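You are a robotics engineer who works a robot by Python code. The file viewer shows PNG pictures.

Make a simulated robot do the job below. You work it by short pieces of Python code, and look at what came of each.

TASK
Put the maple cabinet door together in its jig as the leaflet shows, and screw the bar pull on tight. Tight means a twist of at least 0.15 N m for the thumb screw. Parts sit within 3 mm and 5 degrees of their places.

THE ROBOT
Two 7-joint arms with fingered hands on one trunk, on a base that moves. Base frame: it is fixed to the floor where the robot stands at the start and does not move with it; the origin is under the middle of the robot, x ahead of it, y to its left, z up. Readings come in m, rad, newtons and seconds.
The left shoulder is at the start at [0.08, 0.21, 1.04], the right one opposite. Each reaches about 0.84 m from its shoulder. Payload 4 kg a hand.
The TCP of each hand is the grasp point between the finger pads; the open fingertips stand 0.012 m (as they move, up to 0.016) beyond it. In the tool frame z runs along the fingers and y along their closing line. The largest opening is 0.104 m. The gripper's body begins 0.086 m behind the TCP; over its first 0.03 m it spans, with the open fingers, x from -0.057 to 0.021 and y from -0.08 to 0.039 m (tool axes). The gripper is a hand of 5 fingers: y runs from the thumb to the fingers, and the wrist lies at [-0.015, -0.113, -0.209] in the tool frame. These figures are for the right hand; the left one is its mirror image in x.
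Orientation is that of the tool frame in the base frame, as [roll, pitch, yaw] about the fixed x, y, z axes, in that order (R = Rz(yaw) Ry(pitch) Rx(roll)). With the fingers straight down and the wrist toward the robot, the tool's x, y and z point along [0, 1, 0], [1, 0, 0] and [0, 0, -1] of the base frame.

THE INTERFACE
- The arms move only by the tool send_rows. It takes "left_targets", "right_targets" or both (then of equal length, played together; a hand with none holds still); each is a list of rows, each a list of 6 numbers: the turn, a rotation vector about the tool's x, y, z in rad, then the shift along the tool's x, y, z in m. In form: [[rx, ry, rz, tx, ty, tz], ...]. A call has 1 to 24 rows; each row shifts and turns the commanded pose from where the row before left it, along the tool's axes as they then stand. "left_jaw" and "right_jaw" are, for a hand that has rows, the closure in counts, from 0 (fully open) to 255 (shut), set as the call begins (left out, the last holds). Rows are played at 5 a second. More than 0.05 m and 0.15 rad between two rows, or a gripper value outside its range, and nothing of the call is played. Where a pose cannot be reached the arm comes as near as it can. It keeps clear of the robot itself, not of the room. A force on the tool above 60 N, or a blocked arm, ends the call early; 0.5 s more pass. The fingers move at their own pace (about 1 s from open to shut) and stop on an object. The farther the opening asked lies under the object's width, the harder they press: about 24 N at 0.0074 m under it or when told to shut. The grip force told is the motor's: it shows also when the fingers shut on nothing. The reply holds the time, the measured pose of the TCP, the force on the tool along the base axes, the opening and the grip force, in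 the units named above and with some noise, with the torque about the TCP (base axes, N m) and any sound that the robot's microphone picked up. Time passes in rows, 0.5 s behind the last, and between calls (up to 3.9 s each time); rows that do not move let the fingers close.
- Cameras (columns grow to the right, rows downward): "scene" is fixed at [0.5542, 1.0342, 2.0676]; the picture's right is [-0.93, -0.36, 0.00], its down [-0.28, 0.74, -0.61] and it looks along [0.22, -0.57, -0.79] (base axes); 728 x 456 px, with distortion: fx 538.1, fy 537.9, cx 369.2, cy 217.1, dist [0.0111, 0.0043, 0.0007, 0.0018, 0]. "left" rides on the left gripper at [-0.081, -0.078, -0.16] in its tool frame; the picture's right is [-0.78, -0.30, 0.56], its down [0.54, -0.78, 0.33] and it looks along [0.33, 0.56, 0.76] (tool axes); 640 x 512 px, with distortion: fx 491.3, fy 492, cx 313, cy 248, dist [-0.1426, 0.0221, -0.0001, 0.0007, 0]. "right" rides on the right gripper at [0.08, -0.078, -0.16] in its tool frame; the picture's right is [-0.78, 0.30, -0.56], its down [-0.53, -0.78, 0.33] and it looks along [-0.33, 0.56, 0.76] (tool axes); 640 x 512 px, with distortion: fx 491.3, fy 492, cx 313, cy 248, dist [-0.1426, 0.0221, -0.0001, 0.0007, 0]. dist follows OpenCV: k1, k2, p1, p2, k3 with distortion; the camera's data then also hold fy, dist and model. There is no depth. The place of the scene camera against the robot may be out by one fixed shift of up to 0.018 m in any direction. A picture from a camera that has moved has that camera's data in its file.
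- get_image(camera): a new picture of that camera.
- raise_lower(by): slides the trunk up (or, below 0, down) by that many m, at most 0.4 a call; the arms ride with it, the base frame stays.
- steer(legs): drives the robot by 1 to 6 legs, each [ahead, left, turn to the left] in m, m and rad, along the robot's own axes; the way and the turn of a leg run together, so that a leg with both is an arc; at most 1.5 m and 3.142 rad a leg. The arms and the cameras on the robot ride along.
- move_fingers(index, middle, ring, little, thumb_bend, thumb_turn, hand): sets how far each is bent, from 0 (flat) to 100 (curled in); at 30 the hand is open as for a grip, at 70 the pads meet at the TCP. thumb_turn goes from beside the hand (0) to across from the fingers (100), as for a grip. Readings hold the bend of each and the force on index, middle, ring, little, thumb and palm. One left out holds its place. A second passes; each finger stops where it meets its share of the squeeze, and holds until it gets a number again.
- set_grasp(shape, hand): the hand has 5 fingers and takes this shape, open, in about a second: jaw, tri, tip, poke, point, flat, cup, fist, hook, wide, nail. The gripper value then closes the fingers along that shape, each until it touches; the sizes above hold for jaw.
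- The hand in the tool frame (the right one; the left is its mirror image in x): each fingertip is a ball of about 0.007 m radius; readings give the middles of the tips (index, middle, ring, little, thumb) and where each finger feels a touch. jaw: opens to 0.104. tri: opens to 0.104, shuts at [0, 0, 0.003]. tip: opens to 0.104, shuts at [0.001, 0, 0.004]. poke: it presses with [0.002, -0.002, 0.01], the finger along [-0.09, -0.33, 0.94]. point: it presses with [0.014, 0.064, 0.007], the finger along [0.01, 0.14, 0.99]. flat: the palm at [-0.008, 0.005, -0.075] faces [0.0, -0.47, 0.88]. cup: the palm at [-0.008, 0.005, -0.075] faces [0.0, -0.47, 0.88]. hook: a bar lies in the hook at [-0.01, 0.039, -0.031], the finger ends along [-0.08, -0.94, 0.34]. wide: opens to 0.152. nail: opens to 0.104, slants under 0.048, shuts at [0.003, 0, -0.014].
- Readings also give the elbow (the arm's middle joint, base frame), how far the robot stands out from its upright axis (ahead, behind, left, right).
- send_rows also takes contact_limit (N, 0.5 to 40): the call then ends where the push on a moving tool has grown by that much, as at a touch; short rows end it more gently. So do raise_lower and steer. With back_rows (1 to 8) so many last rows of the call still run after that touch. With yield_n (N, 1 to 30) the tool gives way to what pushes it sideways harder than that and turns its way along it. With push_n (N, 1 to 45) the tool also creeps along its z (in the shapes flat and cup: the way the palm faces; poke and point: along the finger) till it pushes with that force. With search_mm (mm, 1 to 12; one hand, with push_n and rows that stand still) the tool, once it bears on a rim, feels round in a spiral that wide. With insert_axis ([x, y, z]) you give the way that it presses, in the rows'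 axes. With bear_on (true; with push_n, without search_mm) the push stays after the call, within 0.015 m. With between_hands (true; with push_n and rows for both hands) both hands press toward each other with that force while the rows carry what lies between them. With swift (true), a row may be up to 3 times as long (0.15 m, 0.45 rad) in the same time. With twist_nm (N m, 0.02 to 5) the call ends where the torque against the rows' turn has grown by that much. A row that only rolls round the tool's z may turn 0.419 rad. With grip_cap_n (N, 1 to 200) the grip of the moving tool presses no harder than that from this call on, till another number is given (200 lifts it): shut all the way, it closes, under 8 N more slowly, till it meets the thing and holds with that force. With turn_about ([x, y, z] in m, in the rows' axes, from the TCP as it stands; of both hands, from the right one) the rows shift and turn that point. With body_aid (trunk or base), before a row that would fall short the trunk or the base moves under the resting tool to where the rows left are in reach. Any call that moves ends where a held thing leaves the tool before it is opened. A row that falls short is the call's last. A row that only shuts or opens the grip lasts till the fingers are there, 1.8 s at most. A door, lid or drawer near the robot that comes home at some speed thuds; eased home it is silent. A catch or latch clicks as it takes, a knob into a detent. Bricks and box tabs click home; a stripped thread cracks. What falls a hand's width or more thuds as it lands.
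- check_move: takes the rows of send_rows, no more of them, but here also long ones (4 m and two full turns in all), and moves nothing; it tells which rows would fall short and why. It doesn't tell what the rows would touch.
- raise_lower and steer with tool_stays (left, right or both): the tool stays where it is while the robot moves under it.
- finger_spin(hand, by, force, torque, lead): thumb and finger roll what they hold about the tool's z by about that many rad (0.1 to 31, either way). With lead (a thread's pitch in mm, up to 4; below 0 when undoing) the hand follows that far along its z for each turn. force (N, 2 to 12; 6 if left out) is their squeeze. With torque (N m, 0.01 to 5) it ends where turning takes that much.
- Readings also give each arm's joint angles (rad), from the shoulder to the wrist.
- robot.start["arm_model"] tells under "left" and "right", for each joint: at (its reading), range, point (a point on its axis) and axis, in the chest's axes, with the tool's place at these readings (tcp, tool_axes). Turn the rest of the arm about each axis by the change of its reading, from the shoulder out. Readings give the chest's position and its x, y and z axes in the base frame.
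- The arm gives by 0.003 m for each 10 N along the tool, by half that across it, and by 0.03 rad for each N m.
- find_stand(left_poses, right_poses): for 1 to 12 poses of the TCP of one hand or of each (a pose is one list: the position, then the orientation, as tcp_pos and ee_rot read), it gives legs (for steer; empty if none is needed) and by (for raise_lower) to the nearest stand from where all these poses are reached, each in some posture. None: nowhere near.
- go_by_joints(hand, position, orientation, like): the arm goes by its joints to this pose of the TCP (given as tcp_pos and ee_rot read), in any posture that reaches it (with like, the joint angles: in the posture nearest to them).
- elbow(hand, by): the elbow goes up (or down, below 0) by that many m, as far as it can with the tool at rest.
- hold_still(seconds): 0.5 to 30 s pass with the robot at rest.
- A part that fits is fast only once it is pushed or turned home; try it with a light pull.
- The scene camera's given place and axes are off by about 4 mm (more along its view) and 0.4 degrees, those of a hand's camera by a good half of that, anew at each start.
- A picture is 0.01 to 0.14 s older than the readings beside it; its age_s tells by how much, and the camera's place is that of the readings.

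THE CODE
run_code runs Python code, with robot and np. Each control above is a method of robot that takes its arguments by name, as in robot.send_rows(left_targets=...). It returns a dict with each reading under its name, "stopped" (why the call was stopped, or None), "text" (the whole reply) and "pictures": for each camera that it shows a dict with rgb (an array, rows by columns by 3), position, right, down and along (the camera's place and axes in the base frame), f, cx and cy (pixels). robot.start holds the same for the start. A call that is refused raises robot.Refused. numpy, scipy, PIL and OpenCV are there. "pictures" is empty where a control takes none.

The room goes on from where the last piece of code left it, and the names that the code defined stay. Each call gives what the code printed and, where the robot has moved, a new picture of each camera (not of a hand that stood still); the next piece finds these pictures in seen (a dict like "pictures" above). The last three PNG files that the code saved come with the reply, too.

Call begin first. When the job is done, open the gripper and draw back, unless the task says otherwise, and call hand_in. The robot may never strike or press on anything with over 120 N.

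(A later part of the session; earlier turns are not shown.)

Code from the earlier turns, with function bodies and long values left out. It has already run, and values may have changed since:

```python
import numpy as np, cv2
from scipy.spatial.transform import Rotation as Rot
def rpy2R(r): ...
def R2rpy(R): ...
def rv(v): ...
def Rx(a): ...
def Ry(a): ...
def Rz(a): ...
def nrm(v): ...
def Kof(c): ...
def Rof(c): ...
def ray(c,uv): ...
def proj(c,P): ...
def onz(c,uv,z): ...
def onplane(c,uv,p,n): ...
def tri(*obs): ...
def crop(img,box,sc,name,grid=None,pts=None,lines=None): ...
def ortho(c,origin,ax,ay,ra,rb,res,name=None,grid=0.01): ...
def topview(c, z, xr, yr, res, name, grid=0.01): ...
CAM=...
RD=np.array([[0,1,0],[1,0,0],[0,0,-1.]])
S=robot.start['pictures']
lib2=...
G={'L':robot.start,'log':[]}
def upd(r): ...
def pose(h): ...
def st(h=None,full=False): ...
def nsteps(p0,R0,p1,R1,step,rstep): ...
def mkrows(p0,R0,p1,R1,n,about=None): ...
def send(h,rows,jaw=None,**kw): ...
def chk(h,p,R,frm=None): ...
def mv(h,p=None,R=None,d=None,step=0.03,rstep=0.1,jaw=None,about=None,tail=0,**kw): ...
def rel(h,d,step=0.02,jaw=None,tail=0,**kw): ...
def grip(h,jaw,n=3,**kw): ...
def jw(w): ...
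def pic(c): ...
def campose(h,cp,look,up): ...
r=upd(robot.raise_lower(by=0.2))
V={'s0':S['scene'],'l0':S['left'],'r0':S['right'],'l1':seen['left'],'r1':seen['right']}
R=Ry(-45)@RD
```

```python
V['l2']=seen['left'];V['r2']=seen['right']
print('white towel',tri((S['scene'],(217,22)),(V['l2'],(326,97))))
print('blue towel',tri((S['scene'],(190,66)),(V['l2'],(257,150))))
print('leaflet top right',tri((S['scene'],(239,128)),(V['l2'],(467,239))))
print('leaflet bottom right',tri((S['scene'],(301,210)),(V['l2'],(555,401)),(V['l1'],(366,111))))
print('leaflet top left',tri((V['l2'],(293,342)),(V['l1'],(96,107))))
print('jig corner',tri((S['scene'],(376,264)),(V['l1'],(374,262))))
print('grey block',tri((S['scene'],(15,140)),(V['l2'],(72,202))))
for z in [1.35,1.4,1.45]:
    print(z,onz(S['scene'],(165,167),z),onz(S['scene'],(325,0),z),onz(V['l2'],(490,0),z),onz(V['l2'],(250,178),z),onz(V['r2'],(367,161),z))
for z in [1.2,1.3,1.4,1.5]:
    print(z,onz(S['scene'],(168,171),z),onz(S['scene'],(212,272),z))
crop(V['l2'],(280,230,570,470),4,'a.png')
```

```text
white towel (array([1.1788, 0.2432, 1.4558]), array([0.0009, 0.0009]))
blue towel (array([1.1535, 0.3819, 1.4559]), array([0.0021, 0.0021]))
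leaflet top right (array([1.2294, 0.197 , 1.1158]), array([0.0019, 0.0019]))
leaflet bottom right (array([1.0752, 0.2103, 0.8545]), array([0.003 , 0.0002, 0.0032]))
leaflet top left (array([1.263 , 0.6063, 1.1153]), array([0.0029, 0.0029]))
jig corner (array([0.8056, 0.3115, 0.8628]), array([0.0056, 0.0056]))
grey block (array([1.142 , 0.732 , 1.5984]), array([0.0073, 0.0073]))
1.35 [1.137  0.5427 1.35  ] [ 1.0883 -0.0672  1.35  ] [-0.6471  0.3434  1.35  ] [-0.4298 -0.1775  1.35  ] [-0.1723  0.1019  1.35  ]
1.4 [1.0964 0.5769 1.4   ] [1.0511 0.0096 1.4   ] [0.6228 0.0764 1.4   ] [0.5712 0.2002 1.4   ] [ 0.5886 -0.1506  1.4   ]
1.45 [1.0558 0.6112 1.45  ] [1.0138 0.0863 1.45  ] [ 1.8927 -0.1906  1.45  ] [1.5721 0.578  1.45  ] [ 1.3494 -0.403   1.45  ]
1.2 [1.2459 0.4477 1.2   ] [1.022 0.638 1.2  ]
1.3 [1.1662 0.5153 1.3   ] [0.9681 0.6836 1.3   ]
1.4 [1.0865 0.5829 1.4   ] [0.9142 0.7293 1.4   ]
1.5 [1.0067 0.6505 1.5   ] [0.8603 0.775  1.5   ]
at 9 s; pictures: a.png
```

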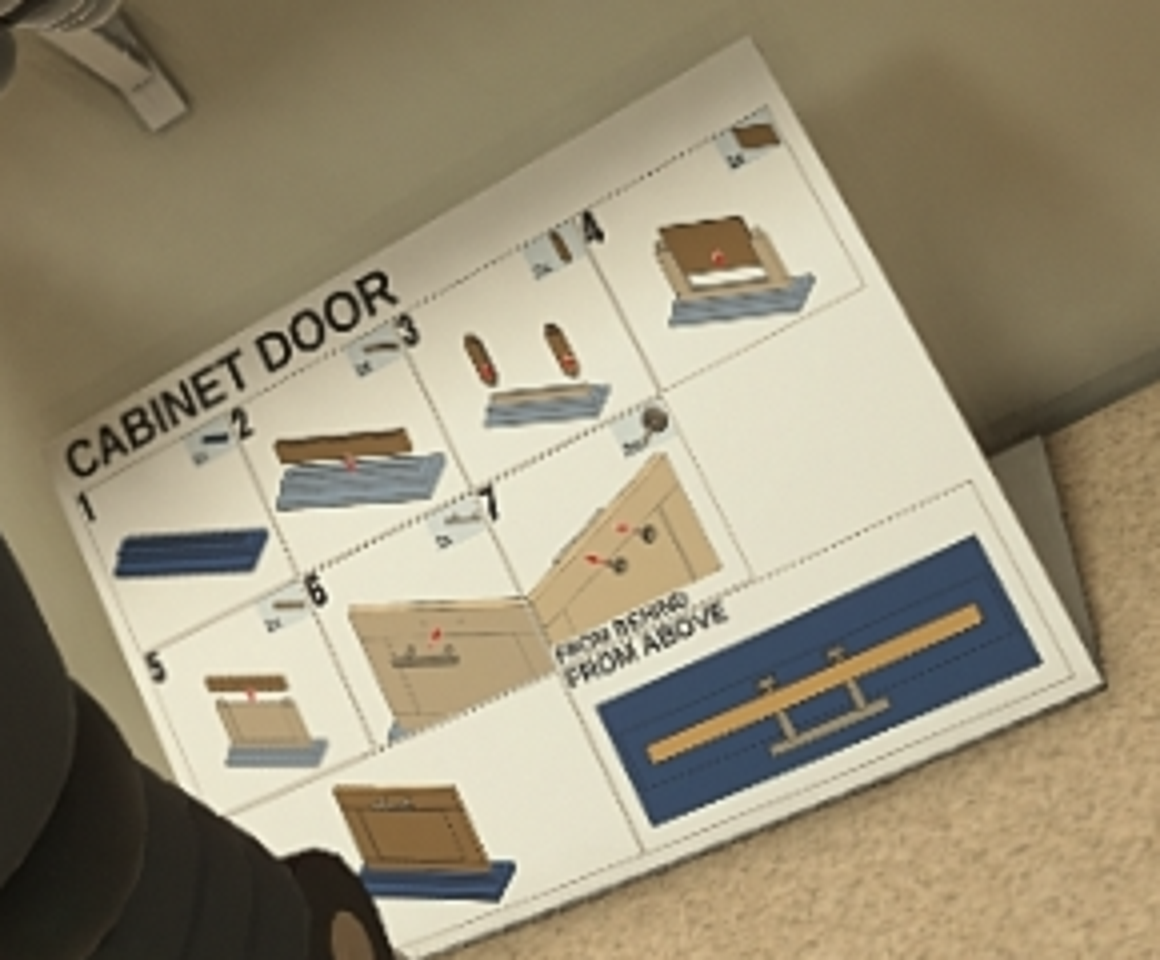

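```python
r=upd(robot.steer(legs=[[0.25,0.03,-0.08]])); st(full=True)
V['l3']=pic('left')
# close view of leaflet
lc=np.array([1.17,0.41,0.985]); 
p,R=campose('left',[0.80,0.33,1.22],lc+np.array([0,0.08,-0.05]),[0,0,1])
print(p,R)
p0,R0=pose('left')
for tilt,yaw in [(-35,0),(-30,0),(-30,10)]:
    R=Rz(yaw)@Ry(tilt)@RD
    cp=np.array([0.82,0.28,1.2]); p=cp-R@CAM['left'][0]
    c=dict(V['l3']); M=R@CAM['left'][1]; c.update(position=cp,right=M[:,0],down=M[:,1],along=M[:,2])
    print(p,proj(c,[[1.229,0.197,1.116],[1.075,0.21,0.855],[1.263,0.606,1.115],[1.11,0.62,0.855]]))
```

```text
left p [0.809  0.1892 1.3323] z [ 0.706 -0.048 -0.707] y [ 0.705 -0.051  0.707] F [-0.1, 0.6, 0.5] T [-0.02, 0.0, -0.01] open 0.1035 g 0.0 ff [0.0, 0.0, 0.1, 0.1, 0.1, 0.0]
   q [0.878, 1.496, -0.812, 2.037, 0.635, -1.419, 0.819] elbow [0.5395, 0.4475, 1.2138] bend [30.0, 30.0, 30.0, 30.0, 30.0, 97.0] 
   tips [[-0.0066, 0.0592, 0.0026], [0.0109, 0.0584, 0.004], [0.0281, 0.0602, 0.0], [0.0427, 0.0569, -0.0194], [0.0001, -0.0588, 0.0018]] 
right p [ 0.8123 -0.1929  1.3307] z [ 0.704 -0.053 -0.708] y [ 0.707 -0.049  0.706] F [0.8, 0.8, 0.1] T [0.0, 0.0, 0.0] open 0.1037 g 0.0 ff [0.1, 0.0, 0.1, 0.0, 0.1, 0.0]
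   q [-0.717, 1.339, 0.682, 1.939, -0.504, -1.433, -0.607] elbow [0.5354, -0.0124, 1.1638] bend [30.0, 30.0, 30.0, 30.0, 30.0, 97.0] 
   tips [[0.0057, 0.0578, 0.0035], [-0.0114, 0.059, 0.0043], [-0.0276, 0.0591, 0.0003], [-0.0433, 0.057, -0.0191], [0.0002, -0.059, 0.0021]] 
base [0.2478, 0.0223, -0.075] chest [0.2534, 0.0219, 1.2494] t 11.1
[0.9269 0.3809 1.0818] [[-0.3395  0.7112  0.6156]
 [ 0.6987  0.6288 -0.3411]
 [-0.6297  0.3144 -0.7104]]
[0.9757 0.3596 1.115 ] [[504.9289  33.0938]
 [720.6365 383.5518]
 [162.2195 282.0761]
 [288.4934 540.2334]]
[0.9677 0.3596 1.1018] [[478.2107  -6.0929]
 [690.2642 338.4637]
 [138.8719 254.2346]
 [275.3564 502.9947]]
[0.9516 0.384  1.1018] [[566.0757 -63.0581]
 [757.4431 321.7966]
 [200.7154 191.7035]
 [317.3464 441.1006]]
at 11 s; pictures: scene, right, left
```

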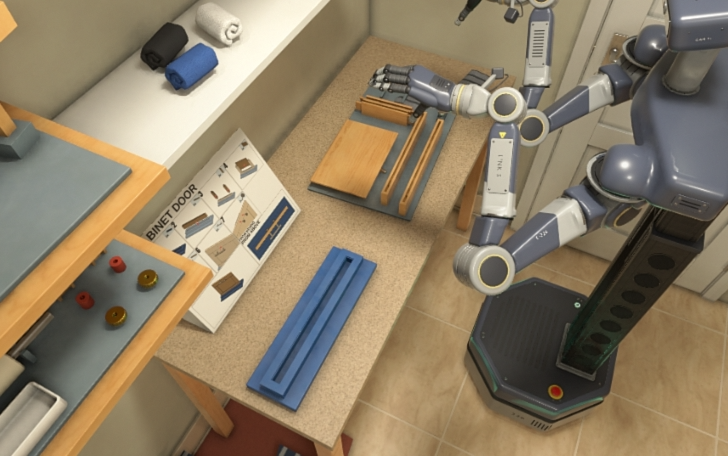

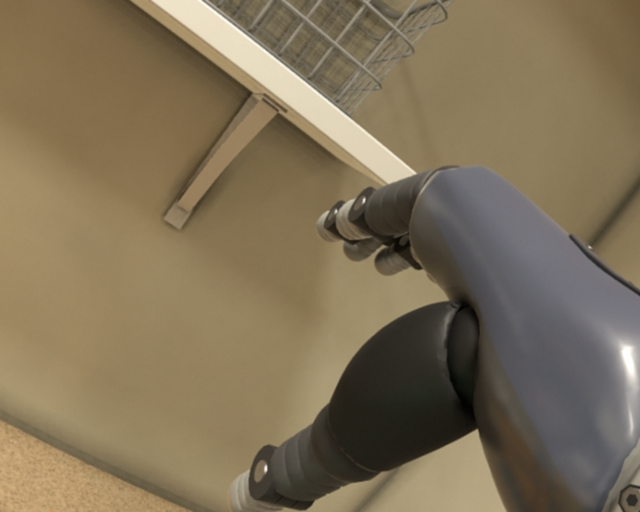

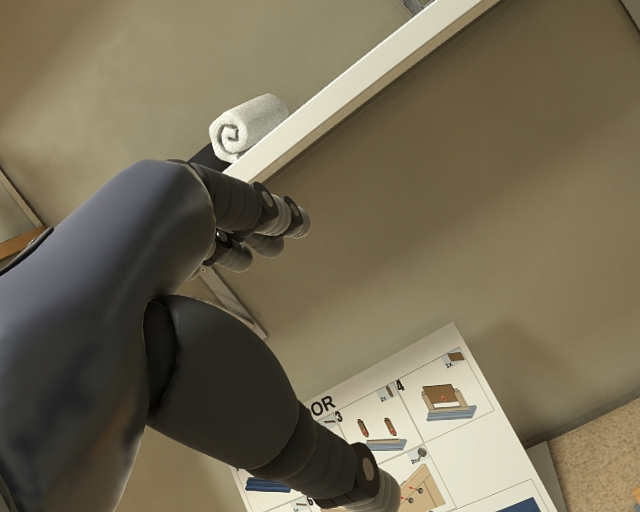

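```python
lib3=r'''
def look(h,cp,target,uv,Rh):
    c=dict(robot.start['pictures'][h]); M=Rh@CAM[h][1]; c.update(position=np.array(cp,float),right=M[:,0],down=M[:,1],along=M[:,2])
    o,d=ray(c,uv); t=nrm(np.array(target)-o); ax=np.cross(d,t); a=np.arcsin(np.linalg.norm(ax))
    R=rv(nrm(ax)*a)@Rh
    return np.array(cp)-R@CAM[h][0],R
def fakecam(h,p,R):
    c=dict(robot.start['pictures'][h]); M=R@CAM[h][1]; c.update(position=p+R@CAM[h][0],right=M[:,0],down=M[:,1],along=M[:,2]); return c
'''
open('lib3.py','w').write(lib3); exec(lib3)
p,R=look('left',[0.78,0.36,1.19],lc,(450,240),Ry(-35)@RD)
print(p,R,proj(fakecam('left',p,R),[[1.229,0.197,1.116],[1.075,0.21,0.855],[1.263,0.606,1.115],[1.11,0.62,0.855]]))
print(chk('left',p,R))
mv('left',p,R); st(full=True)
V['l4']=pic('left')
o=np.array([1.11,0.62,0.855]); ax=nrm(np.array([1.075,0.21,0.855])-o); ay=nrm(np.array([1.229,0.197,1.116])-np.array([1.075,0.21,0.855]))
_=ortho(V['l4'],o,ax,ay,(-0.01,0.42),(-0.01,0.32),0.0003,'a.png',grid=None)
```

```text
[0.934  0.4411 1.1033] [[-0.0084  0.8261  0.5634]
 [ 1.      0.0053  0.0072]
 [ 0.0029  0.5634 -0.8262]] [[566.1788 -46.1488]
 [781.8261 278.3516]
 [216.4378 213.4141]
 [347.2941 468.2984]]
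every row is in reach
left fingertips at the last pose, as now bent (base frame): [[0.984, 0.435, 1.135], [0.985, 0.452, 1.135], [0.984, 0.469, 1.139], [0.97, 0.484, 1.153], [0.887, 0.44, 1.07]]
  >> None | left joints allow a turn about the tool's z of: [1.745, -2.967]
left p [0.9335 0.4393 1.1042] z [ 0.569  0.007 -0.822] y [0.822 0.    0.569] F [0.2, 0.8, -0.4] T [0.0, 0.0, -0.01] open 0.1035 g 0.0 ff [0.0, 0.1, 0.0, 0.0, 0.0, 0.0]
   q [1.194, 1.105, -1.037, 1.368, 0.949, -0.679, 0.009] elbow [0.4439, 0.4661, 1.0951] bend [30.0, 30.0, 30.0, 30.0, 30.0, 97.0] 
   tips [[-0.0066, 0.0592, 0.0026], [0.0109, 0.0584, 0.004], [0.0281, 0.0602, 0.0], [0.0427, 0.0569, -0.0194], [0.0001, -0.0588, 0.0018]] 
right p [ 0.8102 -0.193   1.3308] z [ 0.705 -0.055 -0.707] y [ 0.705 -0.049  0.707] F [0.4, 0.3, -0.4] T [0.02, 0.0, 0.01] open 0.1037 g 0.0 ff [0.0, 0.0, 0.0, 0.1, 0.1, 0.1]
   q [-0.709, 1.363, 0.67, 1.925, -0.517, -1.443, -0.607] elbow [0.5364, -0.0103, 1.1621] bend [30.0, 30.0, 30.0, 30.0, 30.0, 97.0] 
   tips [[0.0057, 0.0578, 0.0035], [-0.0114, 0.059, 0.0043], [-0.0276, 0.0591, 0.0003], [-0.0433, 0.057, -0.0191], [0.0002, -0.059, 0.0021]] 
base [0.2478, 0.0223, -0.075] chest [0.2503, 0.023, 1.2402] t 14.2
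at 14 s; pictures: scene, left, a.png
```

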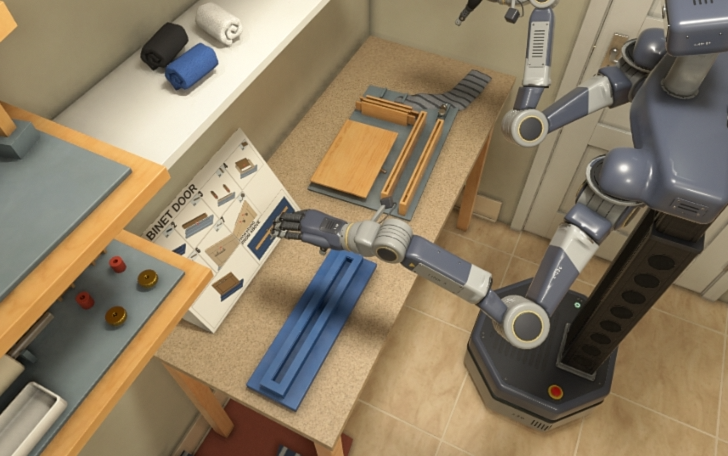

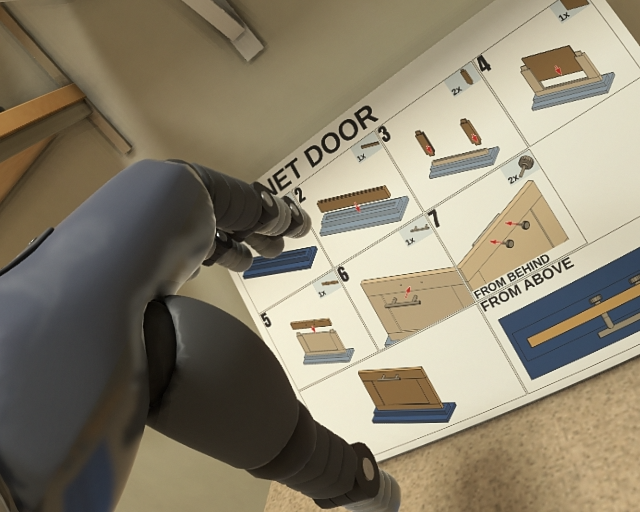

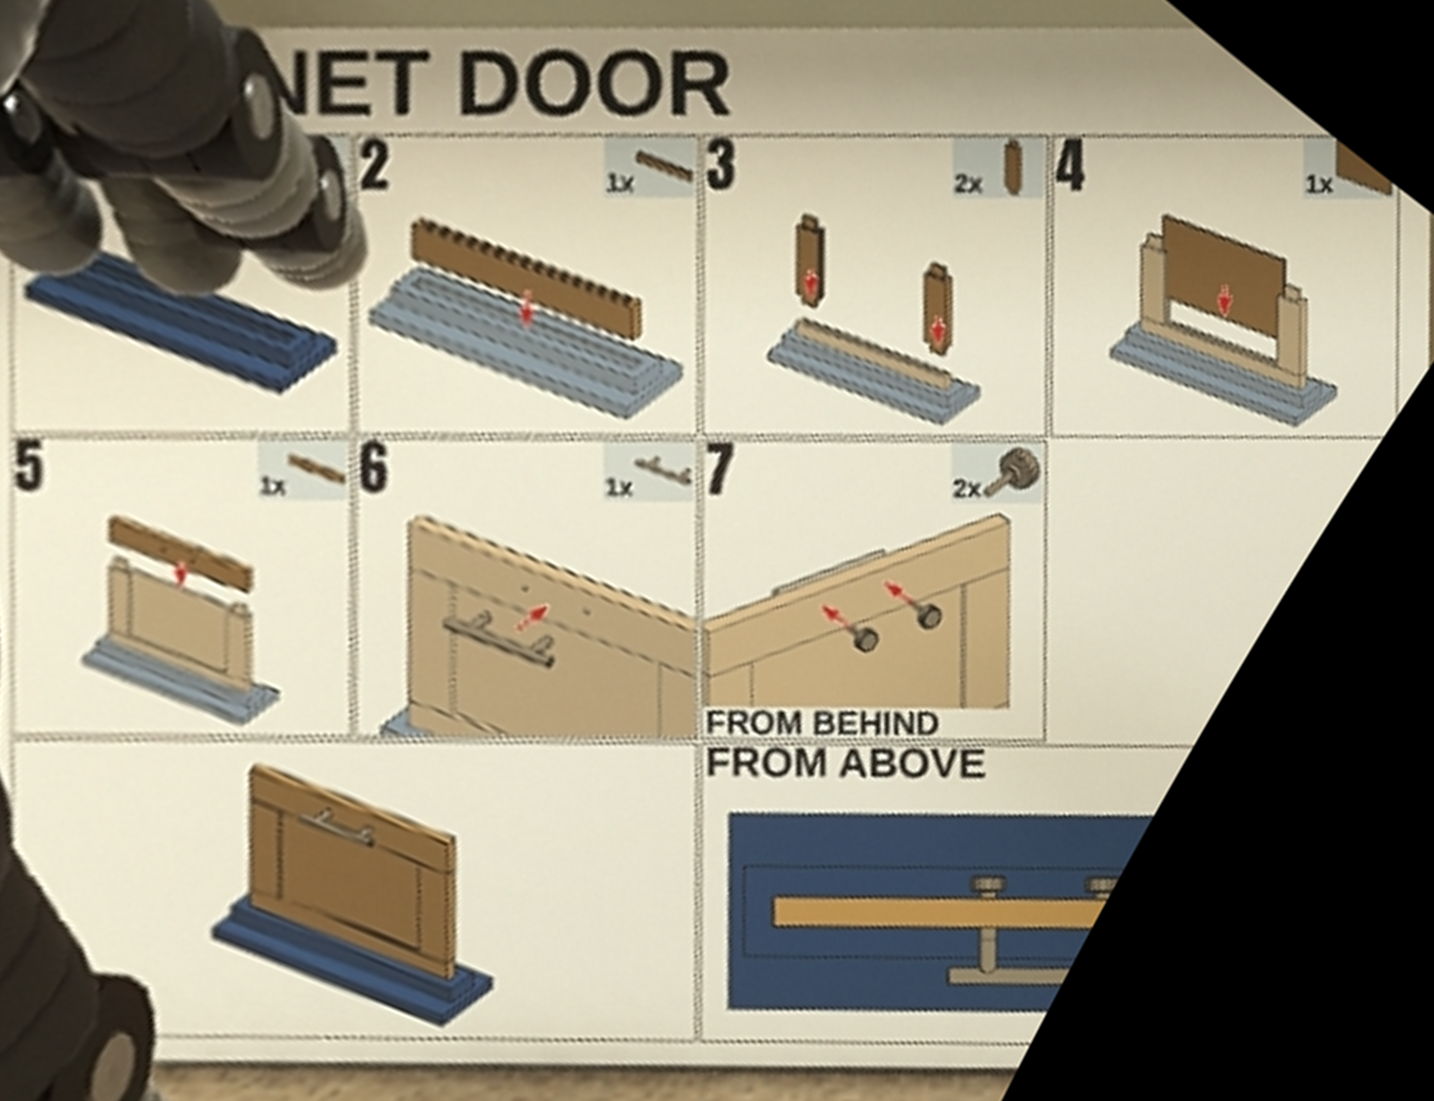

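```python
p,R=look('left',[0.70,0.42,1.22],[0.90,0.52,0.87],(450,230),Ry(-10)@RD)
print(p,R,chk('left',p,R))
mv('left',p,R); 
p,R=look('right',[0.72,-0.20,1.25],[0.92,-0.27,0.87],(190,230),Ry(-10)@RD)
print(p,R,chk('right',p,R))
mv('right',p,R); st(full=True)
V['l5']=pic('left');V['r5']=pic('right')
```

```text
[0.7727 0.5249 1.0733] [[-0.0973  0.9952  0.0128]
 [ 0.9885  0.0951  0.1178]
 [ 0.1161  0.0241 -0.993 ]] every row is in reach
left fingertips at the last pose, as now bent (base frame): [[0.832, 0.526, 1.072], [0.832, 0.543, 1.073], [0.831, 0.559, 1.078], [0.826, 0.572, 1.099], [0.715, 0.52, 1.071]]
  >> None | left joints allow a turn about the tool's z of: [1.745, -2.793]
  mv left off by [ 0.0018 -0.0023  0.002 ] 0.004
[ 0.7879 -0.2895  1.0897] [[ 0.0481  0.9983 -0.0332]
 [ 0.9984 -0.049  -0.0279]
 [-0.0295 -0.0318 -0.9991]] every row is in reach
right fingertips at the last pose, as now bent (base frame): [[0.846, -0.287, 1.085], [0.847, -0.304, 1.084], [0.846, -0.321, 1.089], [0.844, -0.335, 1.108], [0.729, -0.287, 1.09]]
  >> None | right joints allow a turn about the tool's z of: [2.269, -1.92]
  mv right off by [ 0.0032  0.0012 -0.0014] 0.002
left p [0.7746 0.5225 1.0754] z [ 0.011  0.115 -0.993] y [0.995 0.094 0.021] F [0.4, 0.9, 0.1] T [0.01, 0.01, -0.01] open 0.1035 g 0.0 ff [0.0, 0.0, 0.1, 0.1, 0.0, 0.0]
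   q [1.442, 1.307, -1.096, 1.464, 1.103, -1.33, 0.003] elbow [0.3826, 0.5091, 1.1535] bend [30.0, 30.0, 30.0, 30.0, 30.0, 97.0] 
   tips [[-0.0066, 0.0592, 0.0026], [0.0109, 0.0584, 0.004], [0.0281, 0.0602, 0.0], [0.0427, 0.0569, -0.0194], [0.0001, -0.0588, 0.0018]] 
right p [ 0.7911 -0.2883  1.0883] z [-0.035 -0.027 -0.999] y [ 0.998 -0.05  -0.034] F [-0.8, 0.7, 1.1] T [0.01, -0.02, 0.0] open 0.1037 g 0.0 ff [0.0, 0.0, 0.1, 0.0, 0.1, 0.1]
   q [-0.428, 1.197, 0.915, 1.609, -0.66, -1.754, -0.754] elbow [0.5674, -0.0861, 1.1224] bend [30.0, 30.0, 30.0, 30.0, 30.0, 97.0] 
   tips [[0.0057, 0.0578, 0.0035], [-0.0114, 0.059, 0.0043], [-0.0276, 0.0591, 0.0003], [-0.0433, 0.057, -0.0191], [0.0002, -0.059, 0.0021]] 
base [0.2478, 0.0223, -0.075] chest [0.2495, 0.0224, 1.2417] t 19.0
at 19 s; pictures: scene, right, left
```

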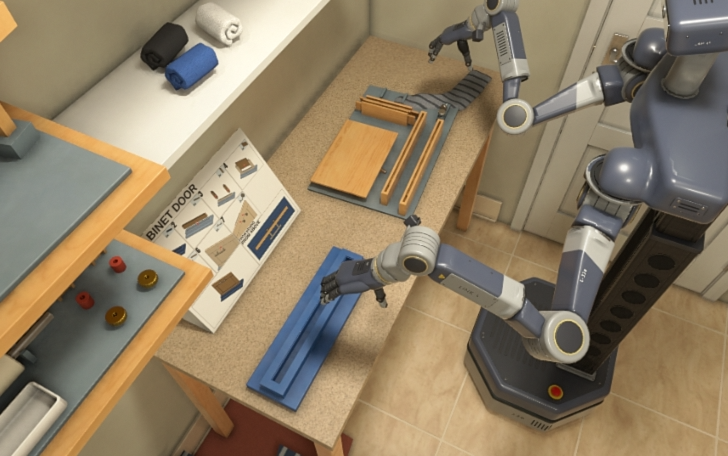

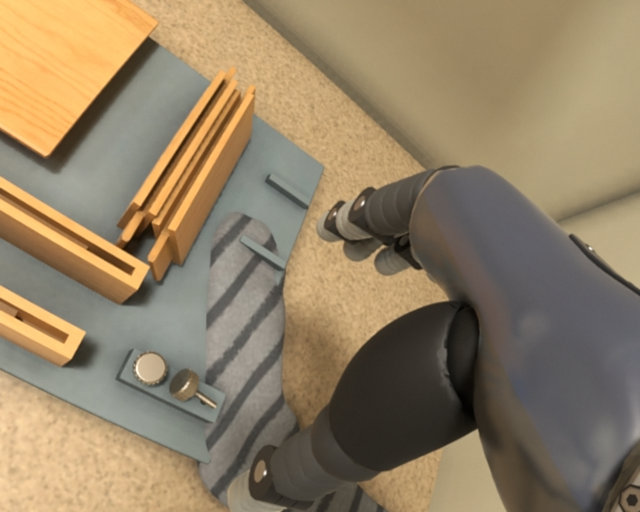

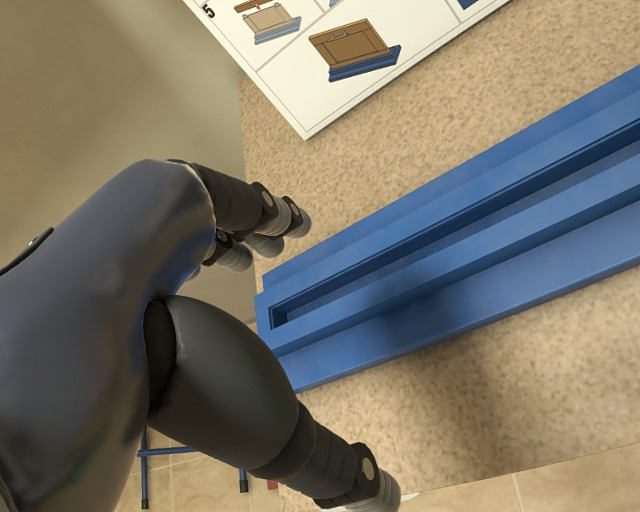

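```python
crop(V['r5'],(90,320,250,440),8,'a.png',grid=10)
crop(V['r5'],(0,50,280,320),4.5,'b.png',grid=20)
p,R=look('left',[0.80,0.22,1.20],[0.89,0.32,0.88],(450,250),RD)
mv('left',p,R); 
p,R=look('right',[0.86,-0.19,1.20],[0.95,-0.23,0.88],(170,230),Ry(5)@RD)
print(p,R,chk('right',p,R))
mv('right',p,R); st(full=True)
V['l6']=pic('left');V['r6']=pic('right')
```

```text
>> None | left joints allow a turn about the tool's z of: [1.745, -1.92]
  mv left off by [-0.0005  0.0019 -0.0025] 0.002
[ 0.8977 -0.2782  1.0294] [[ 0.024   0.9746 -0.2225]
 [ 0.9991 -0.031  -0.0282]
 [-0.0343 -0.2216 -0.9745]] every row is in reach
right fingertips at the last pose, as now bent (base frame): [[0.951, -0.275, 1.016], [0.952, -0.292, 1.015], [0.952, -0.309, 1.019], [0.954, -0.323, 1.039], [0.837, -0.278, 1.042]]
  >> None | right joints allow a turn about the tool's z of: [1.396, -0.873]
  mv right off by [-0.0031 -0.0026  0.0022] 0.002
left p [0.8386 0.3314 1.0418] z [-0.196  0.139 -0.971] y [ 0.977  0.114 -0.181] F [-1.1, 0.0, 0.3] T [-0.01, 0.0, 0.0] open 0.1035 g 0.1 ff [0.0, 0.0, 0.0, 0.0, 0.0, 0.0]
   q [0.927, 1.388, -1.25, 1.419, 0.956, -1.532, 0.504] elbow [0.5243, 0.4581, 1.1802] bend [30.0, 30.0, 30.0, 30.0, 30.0, 97.0] 
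   tips [[-0.0066, 0.0592, 0.0026], [0.0109, 0.0584, 0.004], [0.0281, 0.0602, 0.0], [0.0427, 0.0569, -0.0194], [0.0001, -0.0588, 0.0018]] 
right p [ 0.8946 -0.2808  1.0316] z [-0.221 -0.028 -0.975] y [ 0.975 -0.03  -0.221] F [0.4, -0.2, -0.1] T [0.01, -0.02, -0.02] open 0.1037 g 0.0 ff [0.0, 0.0, 0.0, 0.0, 0.0, 0.1]
   q [-0.234, 1.306, 0.866, 0.902, -0.717, -1.513, -0.485] elbow [0.5917, -0.1345, 1.1541] bend [30.0, 30.0, 30.0, 30.0, 30.0, 97.0] 
   tips [[0.0057, 0.0578, 0.0035], [-0.0114, 0.059, 0.0043], [-0.0276, 0.0591, 0.0003], [-0.0433, 0.057, -0.0191], [0.0002, -0.059, 0.0021]] 
base [0.2478, 0.0223, -0.075] chest [0.2519, 0.0233, 1.2424] t 22.5
at 23 s; pictures: scene, right, left, a.png, b.png
```

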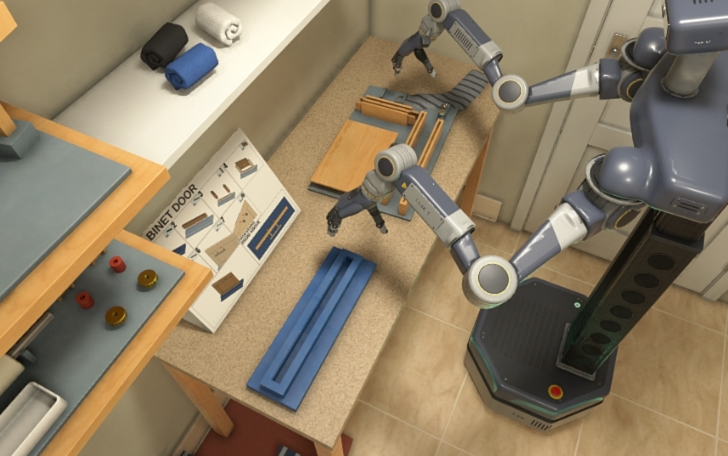

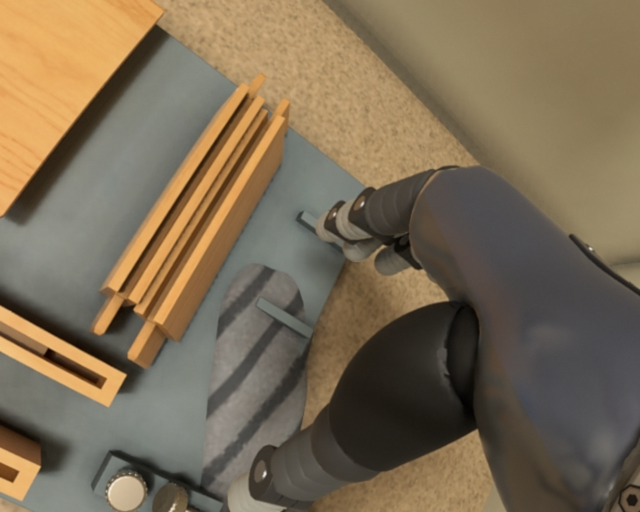

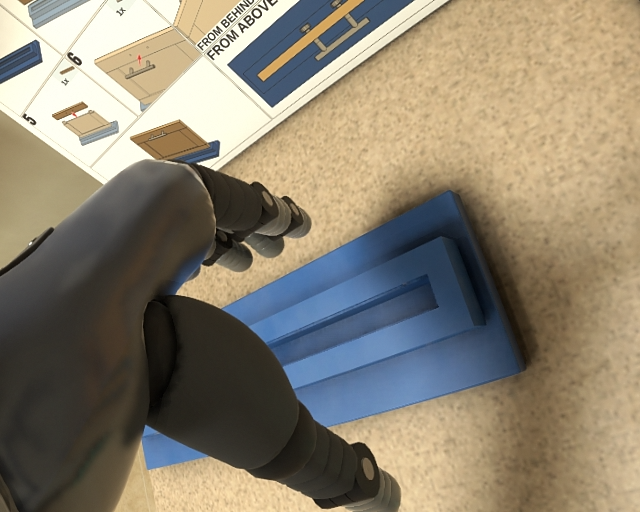

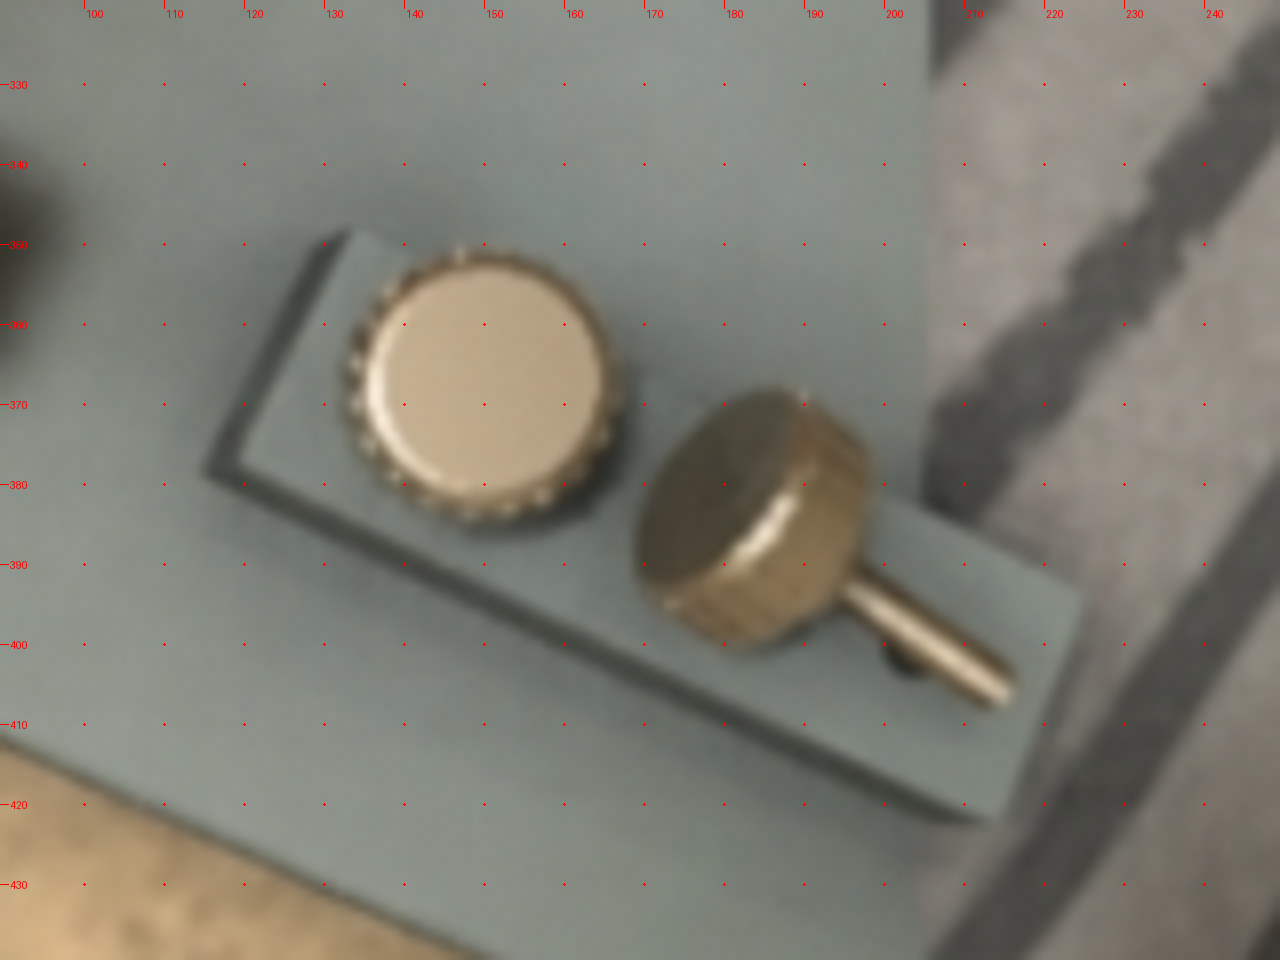

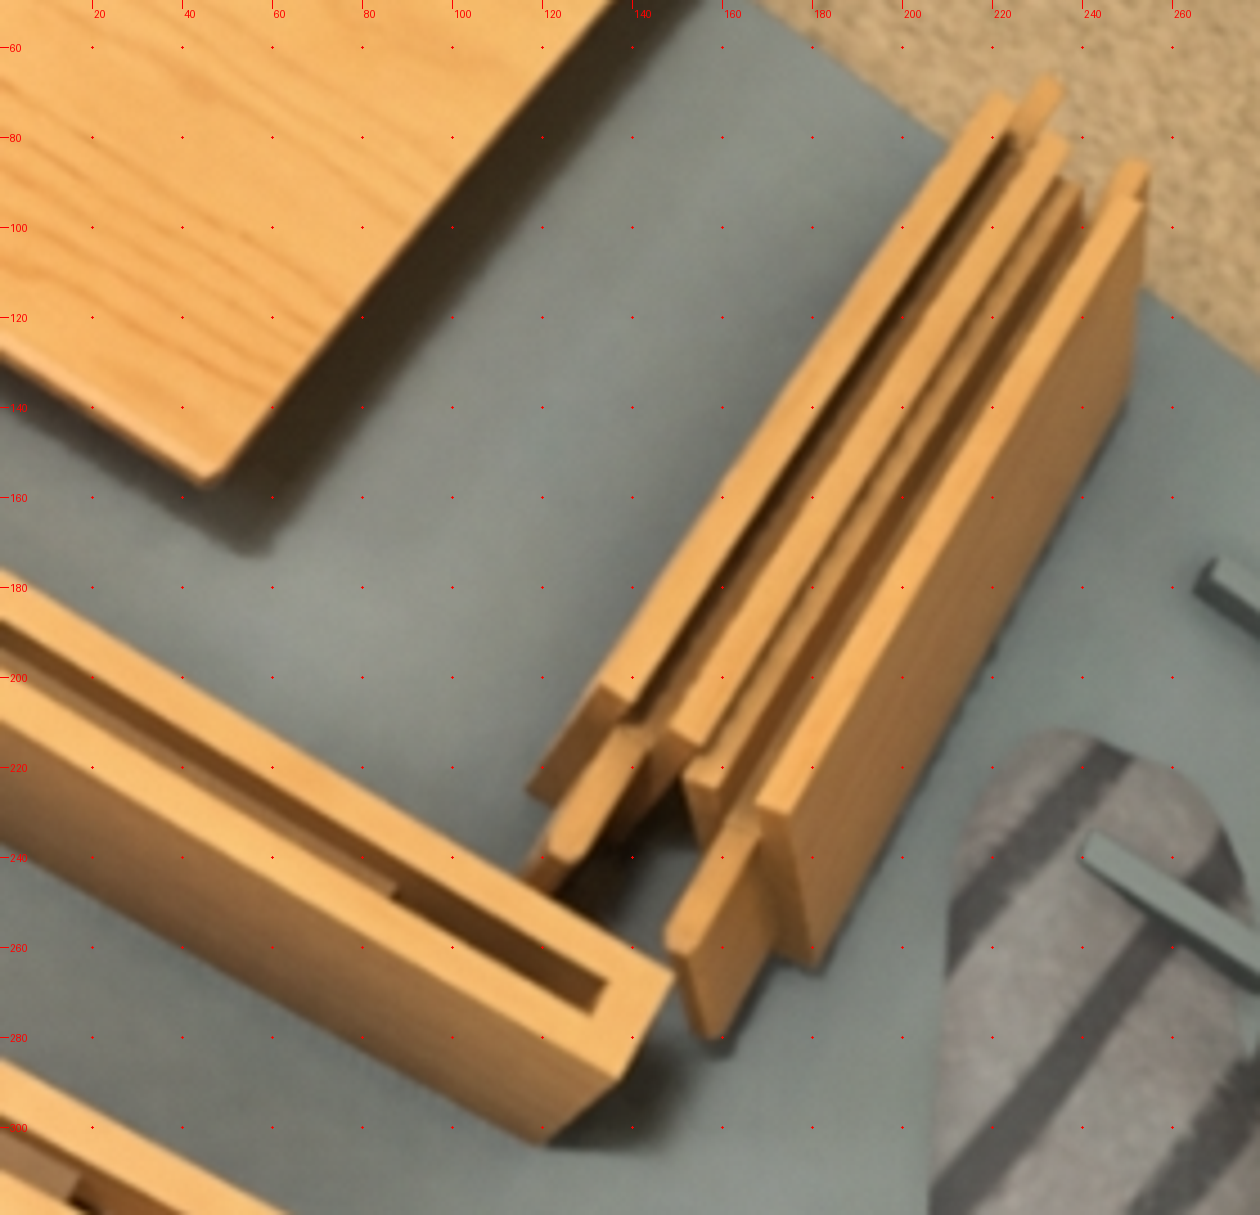

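```python
crop(V['r6'],(60,50,320,390),3.5,'b.png',grid=20)
# left camera from the +y side looking toward -y under the panel
for yaw,tilt in [(-70,-35),(-80,-30),(-60,-40),(-90,-30)]:
    p,R=look('left',[0.93,0.42,1.03],[0.99,0.05,0.87],(470,230),Rz(yaw)@Ry(tilt)@RD)
    print(yaw,tilt,p,R[:,2],R[:,1],'wrist',p+R@np.array([0.015,-0.113,-0.209]),chk('left',p,R))
```

```text
-70 -35 [1.0234 0.2695 0.9498] [ 0.0121 -0.6384 -0.7696] [ 0.1645 -0.7579  0.6313] wrist [1.0171 0.4906 1.0379] left hand would fall short: row 9, 10, 11, 12 (row 9: joint 4 at its end (1 is at the shoulder); short by 0.017 m and 0.14 rad; no clear posture reaches the last pose from here; it does with the base 0.2 m ahead and 0.0 to the left and the trunk moved by -0.15; with body_aid the robot looks for a place from which the rows are in reach)
left fingertips at the last pose, as now bent (base frame): [[1.028, 0.225, 0.986], [1.045, 0.226, 0.984], [1.062, 0.23, 0.986], [1.076, 0.246, 0.998], [1.014, 0.315, 0.912]]
-80 -30 [1.0242 0.2676 0.9546] [ 0.0468 -0.6305 -0.7747] [ 0.0973 -0.769   0.6318] wrist [1.0184 0.4878 1.0448] left hand would fall short: row 9, 10, 11, 12 (row 9: joint 4 at its end (1 is at the shoulder); short by 0.016 m and 0.122 rad; no clear posture reaches the last pose from here; it does with the base 0.2 m ahead and 0.0 to the left and the trunk moved by -0.15; with body_aid the robot looks for a place from which the rows are in reach)
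left fingertips at the last pose, as now bent (base frame): [[1.025, 0.223, 0.99], [1.042, 0.223, 0.99], [1.059, 0.227, 0.993], [1.072, 0.242, 1.005], [1.019, 0.314, 0.917]]
-60 -40 [1.0224 0.2711 0.9458] [-0.0164 -0.6457 -0.7634] [ 0.22   -0.7471  0.6272] wrist [1.0155 0.4928 1.0322] left hand would fall short: row 9, 10, 11, 12 (row 9: joint 4 at its end (1 is at the shoulder); short by 0.018 m and 0.14 rad; no clear posture reaches the last pose from here; it does with the base 0.2 m ahead and 0.0 to the left and the trunk moved by -0.15; with body_aid the robot looks for a place from which the rows are in reach)
left fingertips at the last pose, as now bent (base frame): [[1.03, 0.227, 0.982], [1.047, 0.228, 0.979], [1.064, 0.233, 0.98], [1.078, 0.25, 0.991], [1.01, 0.316, 0.908]]
-90 -30 [1.0247 0.2654 0.9598] [ 0.0841 -0.6233 -0.7774] [ 0.0261 -0.7785  0.6271] wrist [1.0191 0.4848 1.0521] left hand would fall short: row 9, 10, 11, 12 (row 9: joint 4 at its end (1 is at the shoulder); short by 0.014 m and 0.105 rad; no clear posture reaches the last pose from here; it does with the base 0.2 m ahead and 0.0 to the left and the trunk moved by -0.15; with body_aid the robot looks for a place from which the rows are in reach)
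left fingertips at the last pose, as now bent (base frame): [[1.021, 0.22, 0.995], [1.038, 0.22, 0.995], [1.055, 0.223, 1.0], [1.068, 0.238, 1.014], [1.024, 0.312, 0.923]]
at 23 s; pictures: scene, b.png
```

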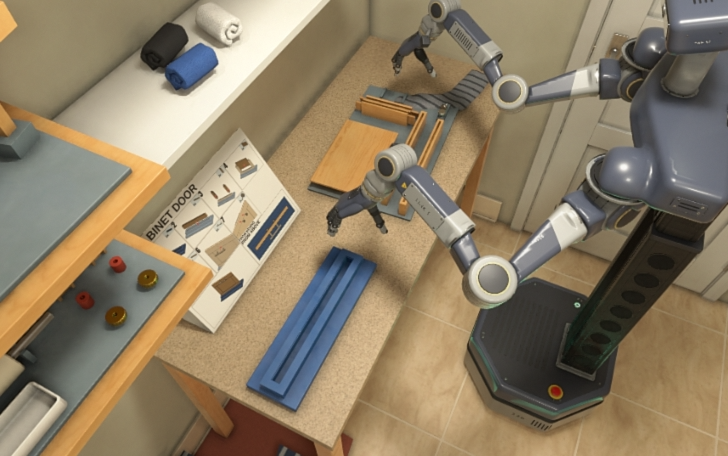

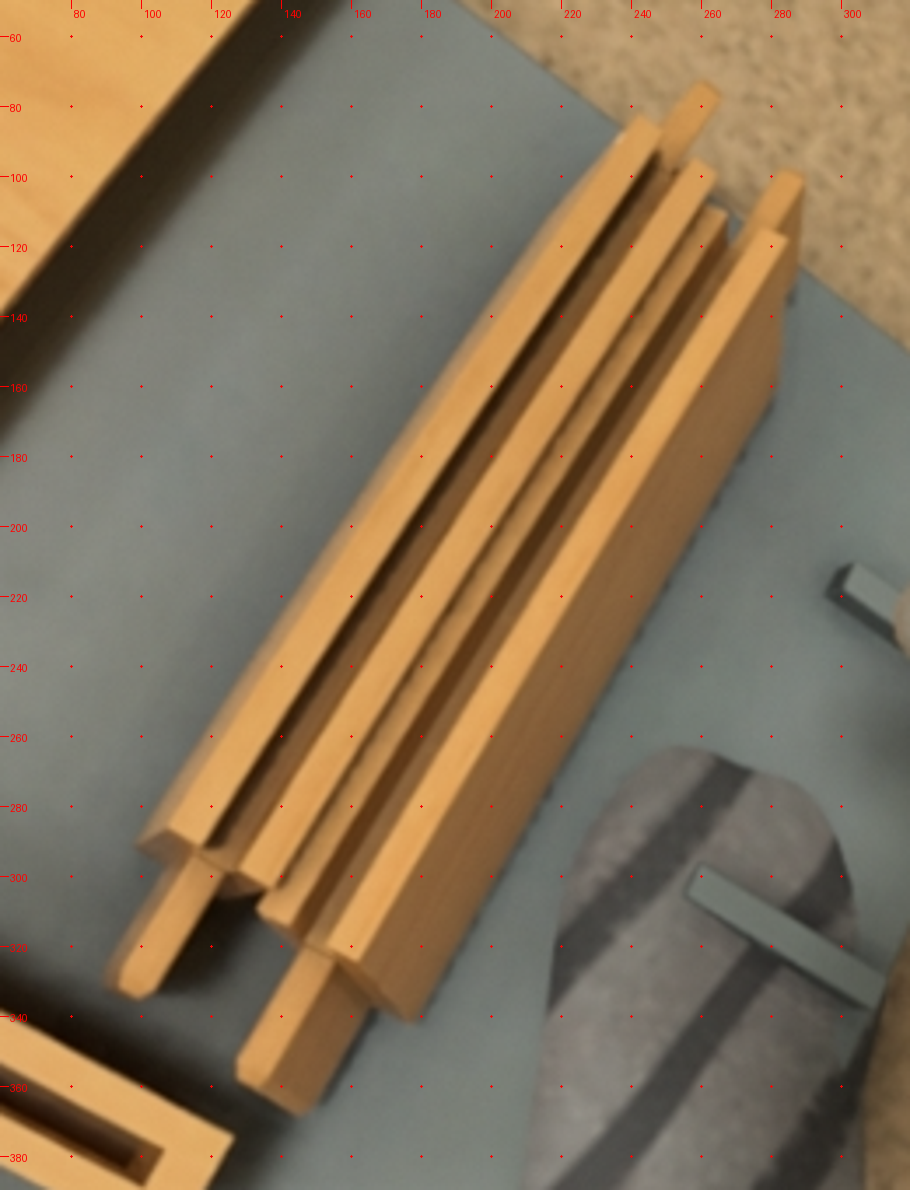

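```python
lib4=r'''
from scipy.optimize import least_squares
AM={h:{k:np.array(v,float) for k,v in robot.start['arm_model'][h].items() if k!='slides'} for h in ('left','right')}
def fkc(h,q):
    m=AM[h]; R=np.eye(3); t=np.zeros(3); pts=[]; axs=[]
    for i in range(7):
        a=m['axis'][i]/np.linalg.norm(m['axis'][i]); p=m['point'][i]
        pts.append(R@p+t); axs.append(R@a)
        Ri=rv(a*(q[i]-m['at'][i])); t=R@(p-Ri@p)+t; R=R@Ri
    return R@m['tcp']+t, R@m['tool_axes'].T, np.array(pts), np.array(axs)
def chest(stand=None):
    if stand is None: return np.array(G['L']['chest position']), np.array(G['L']['chest axes']).T
    x,y,th,z=stand; return np.array([x,y,z]), rv([0,0,th])
def fk(h,q,stand=None):
    c,C=chest(stand); p,R,pts,axs=fkc(h,q); return c+C@p, C@R, c+pts@C.T
def ik1(h,p,R,q0,stand=None,wq=0.0,mg=0.03,it=60):
    c,C=chest(stand); pt=C.T@(np.array(p)-c); Rt=C.T@R
    lo=AM[h]['range'][:,0]+mg; hi=AM[h]['range'][:,1]-mg; q=np.clip(np.array(q0,float),lo,hi); mid=(lo+hi)/2
    for k in range(it):
        pp,RR,pts,axs=fkc(h,q)
        e=np.r_[pt-pp,0.25*Rot.from_matrix(Rt@RR.T).as_rotvec()]
        J=np.vstack([np.cross(axs,pp-pts).T,0.25*axs.T])
        act=np.ones(7)
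        for _ in range(3):
            Ja=J*act; Ji=Ja.T@np.linalg.inv(Ja@Ja.T+1e-4*np.eye(6)); dq=Ji@e
            if wq and k<it-10:
                g=-wq*((q-mid)/(hi-lo)*2)**5*act; dq=dq+g-Ji@(Ja@g)
            bad=((q<=lo+1e-9)&(dq<0))|((q>=hi-1e-9)&(dq>0))
            if not bad.any(): break
            act[bad]=0
        mx=np.abs(dq).max()
        if mx>0.3: dq*=0.3/mx
        q=np.clip(q+dq,lo,hi)
        if np.linalg.norm(e)<1e-4 and (not wq or mx<2e-3): break
    pp,RR,pts,axs=fkc(h,q)
    e=np.linalg.norm(np.r_[pt-pp,0.25*Rot.from_matrix(Rt@RR.T).as_rotvec()])
    return q,e
def margin(h,q): return float(np.min(np.minimum(q-AM[h]['range'][:,0],AM[h]['range'][:,1]-q)))
def ikall(h,p,R,stand=None,n=12,seed=0):
    rng=np.random.default_rng(seed); out=[]
    for i in range(n):
        q0=np.array(G['L'][h+'_joint angles']) if i==0 else rng.uniform(AM[h]['range'][:,0],AM[h]['range'][:,1])*0.8
        q,e=ik1(h,p,R,q0,stand,wq=0.2)
        if e<1e-3 and not any(np.abs(q-o).max()<0.4 for o in out): out.append(q)
    return sorted(out,key=lambda q:-margin(h,q))
def curq(h): return np.array(G['L'][h+'_joint angles'])
'''
open('lib4.py','w').write(lib4); exec(lib4)
for h in ['left','right']:
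    p,R,pts=fk(h,curq(h)); print(p-pose(h)[0],Rot.from_matrix(R.T@pose(h)[1]).as_rotvec()); print(pts)
    p0,R0,pts,axs=fkc(h,AM[h]['at']); print('in tool', (pts-p0)@R0, axs@R0)
for yaw,tilt in [(-70,-35)]:
    p,R=look('left',[0.79,0.30,1.04],[0.99,0.05,0.87],(470,230),Rz(yaw)@Ry(tilt)@RD)
    print(yaw,tilt,p,R[:,2],R[:,1],'wrist',p+R@np.array([0.015,-0.113,-0.209]),chk('left',p,R))
```

```text
[-0.0012  0.0005  0.0025] [ 0.0063  0.0007 -0.0002]
[[0.344  0.2262 1.3125]
 [0.344  0.2262 1.2425]
 [0.4022 0.2929 1.2261]
 [0.523  0.46   1.1817]
 [0.5933 0.3992 1.213 ]
 [0.7649 0.3048 1.2699]
 [0.7955 0.3174 1.2082]]
in tool [[ 0.0026 -0.4288  0.0121]
 [ 0.0026 -0.4289  0.0821]
 [ 0.0537 -0.3582  0.0601]
 [ 0.1853 -0.1973  0.0239]
 [ 0.1219 -0.1806 -0.049 ]
 [ 0.015  -0.1135 -0.2093]
 [ 0.0151 -0.0714 -0.1533]] [[-0.0003  0.0018 -1.    ]
 [-0.8106  0.5856  0.0013]
 [-0.5676 -0.7862  0.2444]
 [-0.5438  0.5809  0.6057]
 [ 0.5237 -0.3291  0.7858]
 [-0.8147 -0.4632  0.349 ]
 [ 0.     -0.6018 -0.7987]]
[-0.0024  0.0013  0.0011] [ 0.004  -0.0014  0.0004]
[[ 0.3128 -0.1927  1.3126]
 [ 0.3128 -0.1926  1.2426]
 [ 0.3986 -0.1788  1.2189]
 [ 0.5929 -0.1321  1.1515]
 [ 0.6599 -0.1889  1.1949]
 [ 0.8266 -0.2856  1.2619]
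 [ 0.8556 -0.2883  1.1982]]
in tool [[-0.0424 -0.4845  0.0299]
 [-0.0423 -0.4846  0.0999]
 [-0.0045 -0.4055  0.0796]
 [ 0.0948 -0.222   0.0488]
 [ 0.0514 -0.1978 -0.0357]
 [-0.015  -0.1135 -0.2092]
 [-0.015  -0.0714 -0.1533]] [[ 0.0003 -0.0021  1.    ]
 [-0.9021  0.4316  0.0012]
 [ 0.4202  0.8789 -0.2257]
 [-0.7203  0.4744  0.5061]
 [-0.3253  0.4134 -0.8505]
 [-0.9328 -0.2879  0.2168]
 [-0.      0.6018  0.7986]]
-70 -35 [0.9456 0.2151 0.9602] [ 0.3633 -0.4275 -0.8278] [ 0.3855 -0.7399  0.5513] wrist [0.8388 0.3958 1.0724] every row is in reach
left fingertips at the last pose, as now bent (base frame): [[0.965, 0.17, 0.99], [0.98, 0.177, 0.992], [0.993, 0.187, 0.997], [0.998, 0.205, 1.013], [0.924, 0.26, 0.927]]
at 23 s; pictures: scene
```

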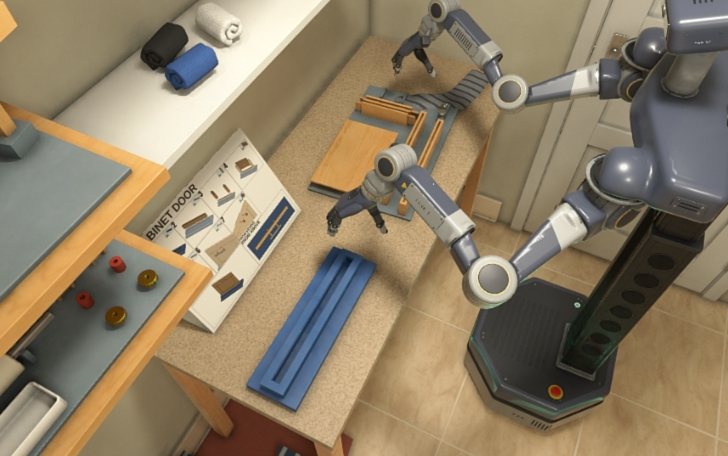

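```python
mv('left',p,R); V['l7']=pic('left')
p,R=look('right',[0.74,-0.05,1.22],[0.87,-0.02,0.89],(170,230),Rz(10)@Ry(-5)@RD)
print(p,R,chk('right',p,R))
mv('right',p,R); st(full=True); V['r7']=pic('right')
crop(V['l7'],(320,100,640,380),4,'a.png',grid=20)
```

```text
>> None | left joints allow a turn about the tool's z of: [0.524, -0.698]
[ 0.8106 -0.1017  1.045 ] [[-0.2039  0.9702 -0.1307]
 [ 0.9744  0.214   0.0687]
 [ 0.0947 -0.1134 -0.989 ]] every row is in reach
right fingertips at the last pose, as now bent (base frame): [[0.866, -0.082, 1.036], [0.87, -0.098, 1.033], [0.874, -0.115, 1.036], [0.878, -0.131, 1.053], [0.754, -0.113, 1.05]]
  >> None | right joints allow a turn about the tool's z of: [2.094, -1.92]
left p [0.9463 0.2166 0.9581] z [ 0.366 -0.428 -0.826] y [ 0.393 -0.734  0.554] F [0.2, -0.4, 0.6] T [-0.01, 0.01, 0.04] open 0.1035 g 0.1 ff [0.1, 0.1, 0.0, 0.0, 0.0, 0.0]
   q [0.688, 1.002, -0.841, 0.716, 1.894, -1.094, -1.546] elbow [0.5306, 0.3759, 1.0722] bend [30.0, 30.0, 30.0, 30.0, 30.0, 97.0] 
   tips [[-0.0066, 0.0592, 0.0026], [0.0109, 0.0584, 0.004], [0.0281, 0.0602, 0.0], [0.0427, 0.0569, -0.0194], [0.0001, -0.0588, 0.0018]] 
right p [ 0.8106 -0.0995  1.044 ] z [-0.129  0.069 -0.989] y [ 0.969  0.22  -0.111] F [0.0, -0.1, 0.0] T [0.04, -0.01, 0.0] open 0.1037 g 0.1 ff [0.0, 0.0, 0.1, 0.0, 0.1, 0.0]
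   q [-0.735, 1.14, 0.934, 1.47, -0.585, -1.707, -0.557] elbow [0.5147, -0.0186, 1.1071] bend [30.0, 30.0, 30.0, 30.0, 30.0, 97.0] 
   tips [[0.0057, 0.0578, 0.0035], [-0.0114, 0.059, 0.0043], [-0.0276, 0.0591, 0.0003], [-0.0433, 0.057, -0.0191], [0.0002, -0.059, 0.0021]] 
base [0.2478, 0.0223, -0.075] chest [0.2511, 0.0227, 1.242] t 27.9
at 28 s; pictures: scene, right, left, a.png
```

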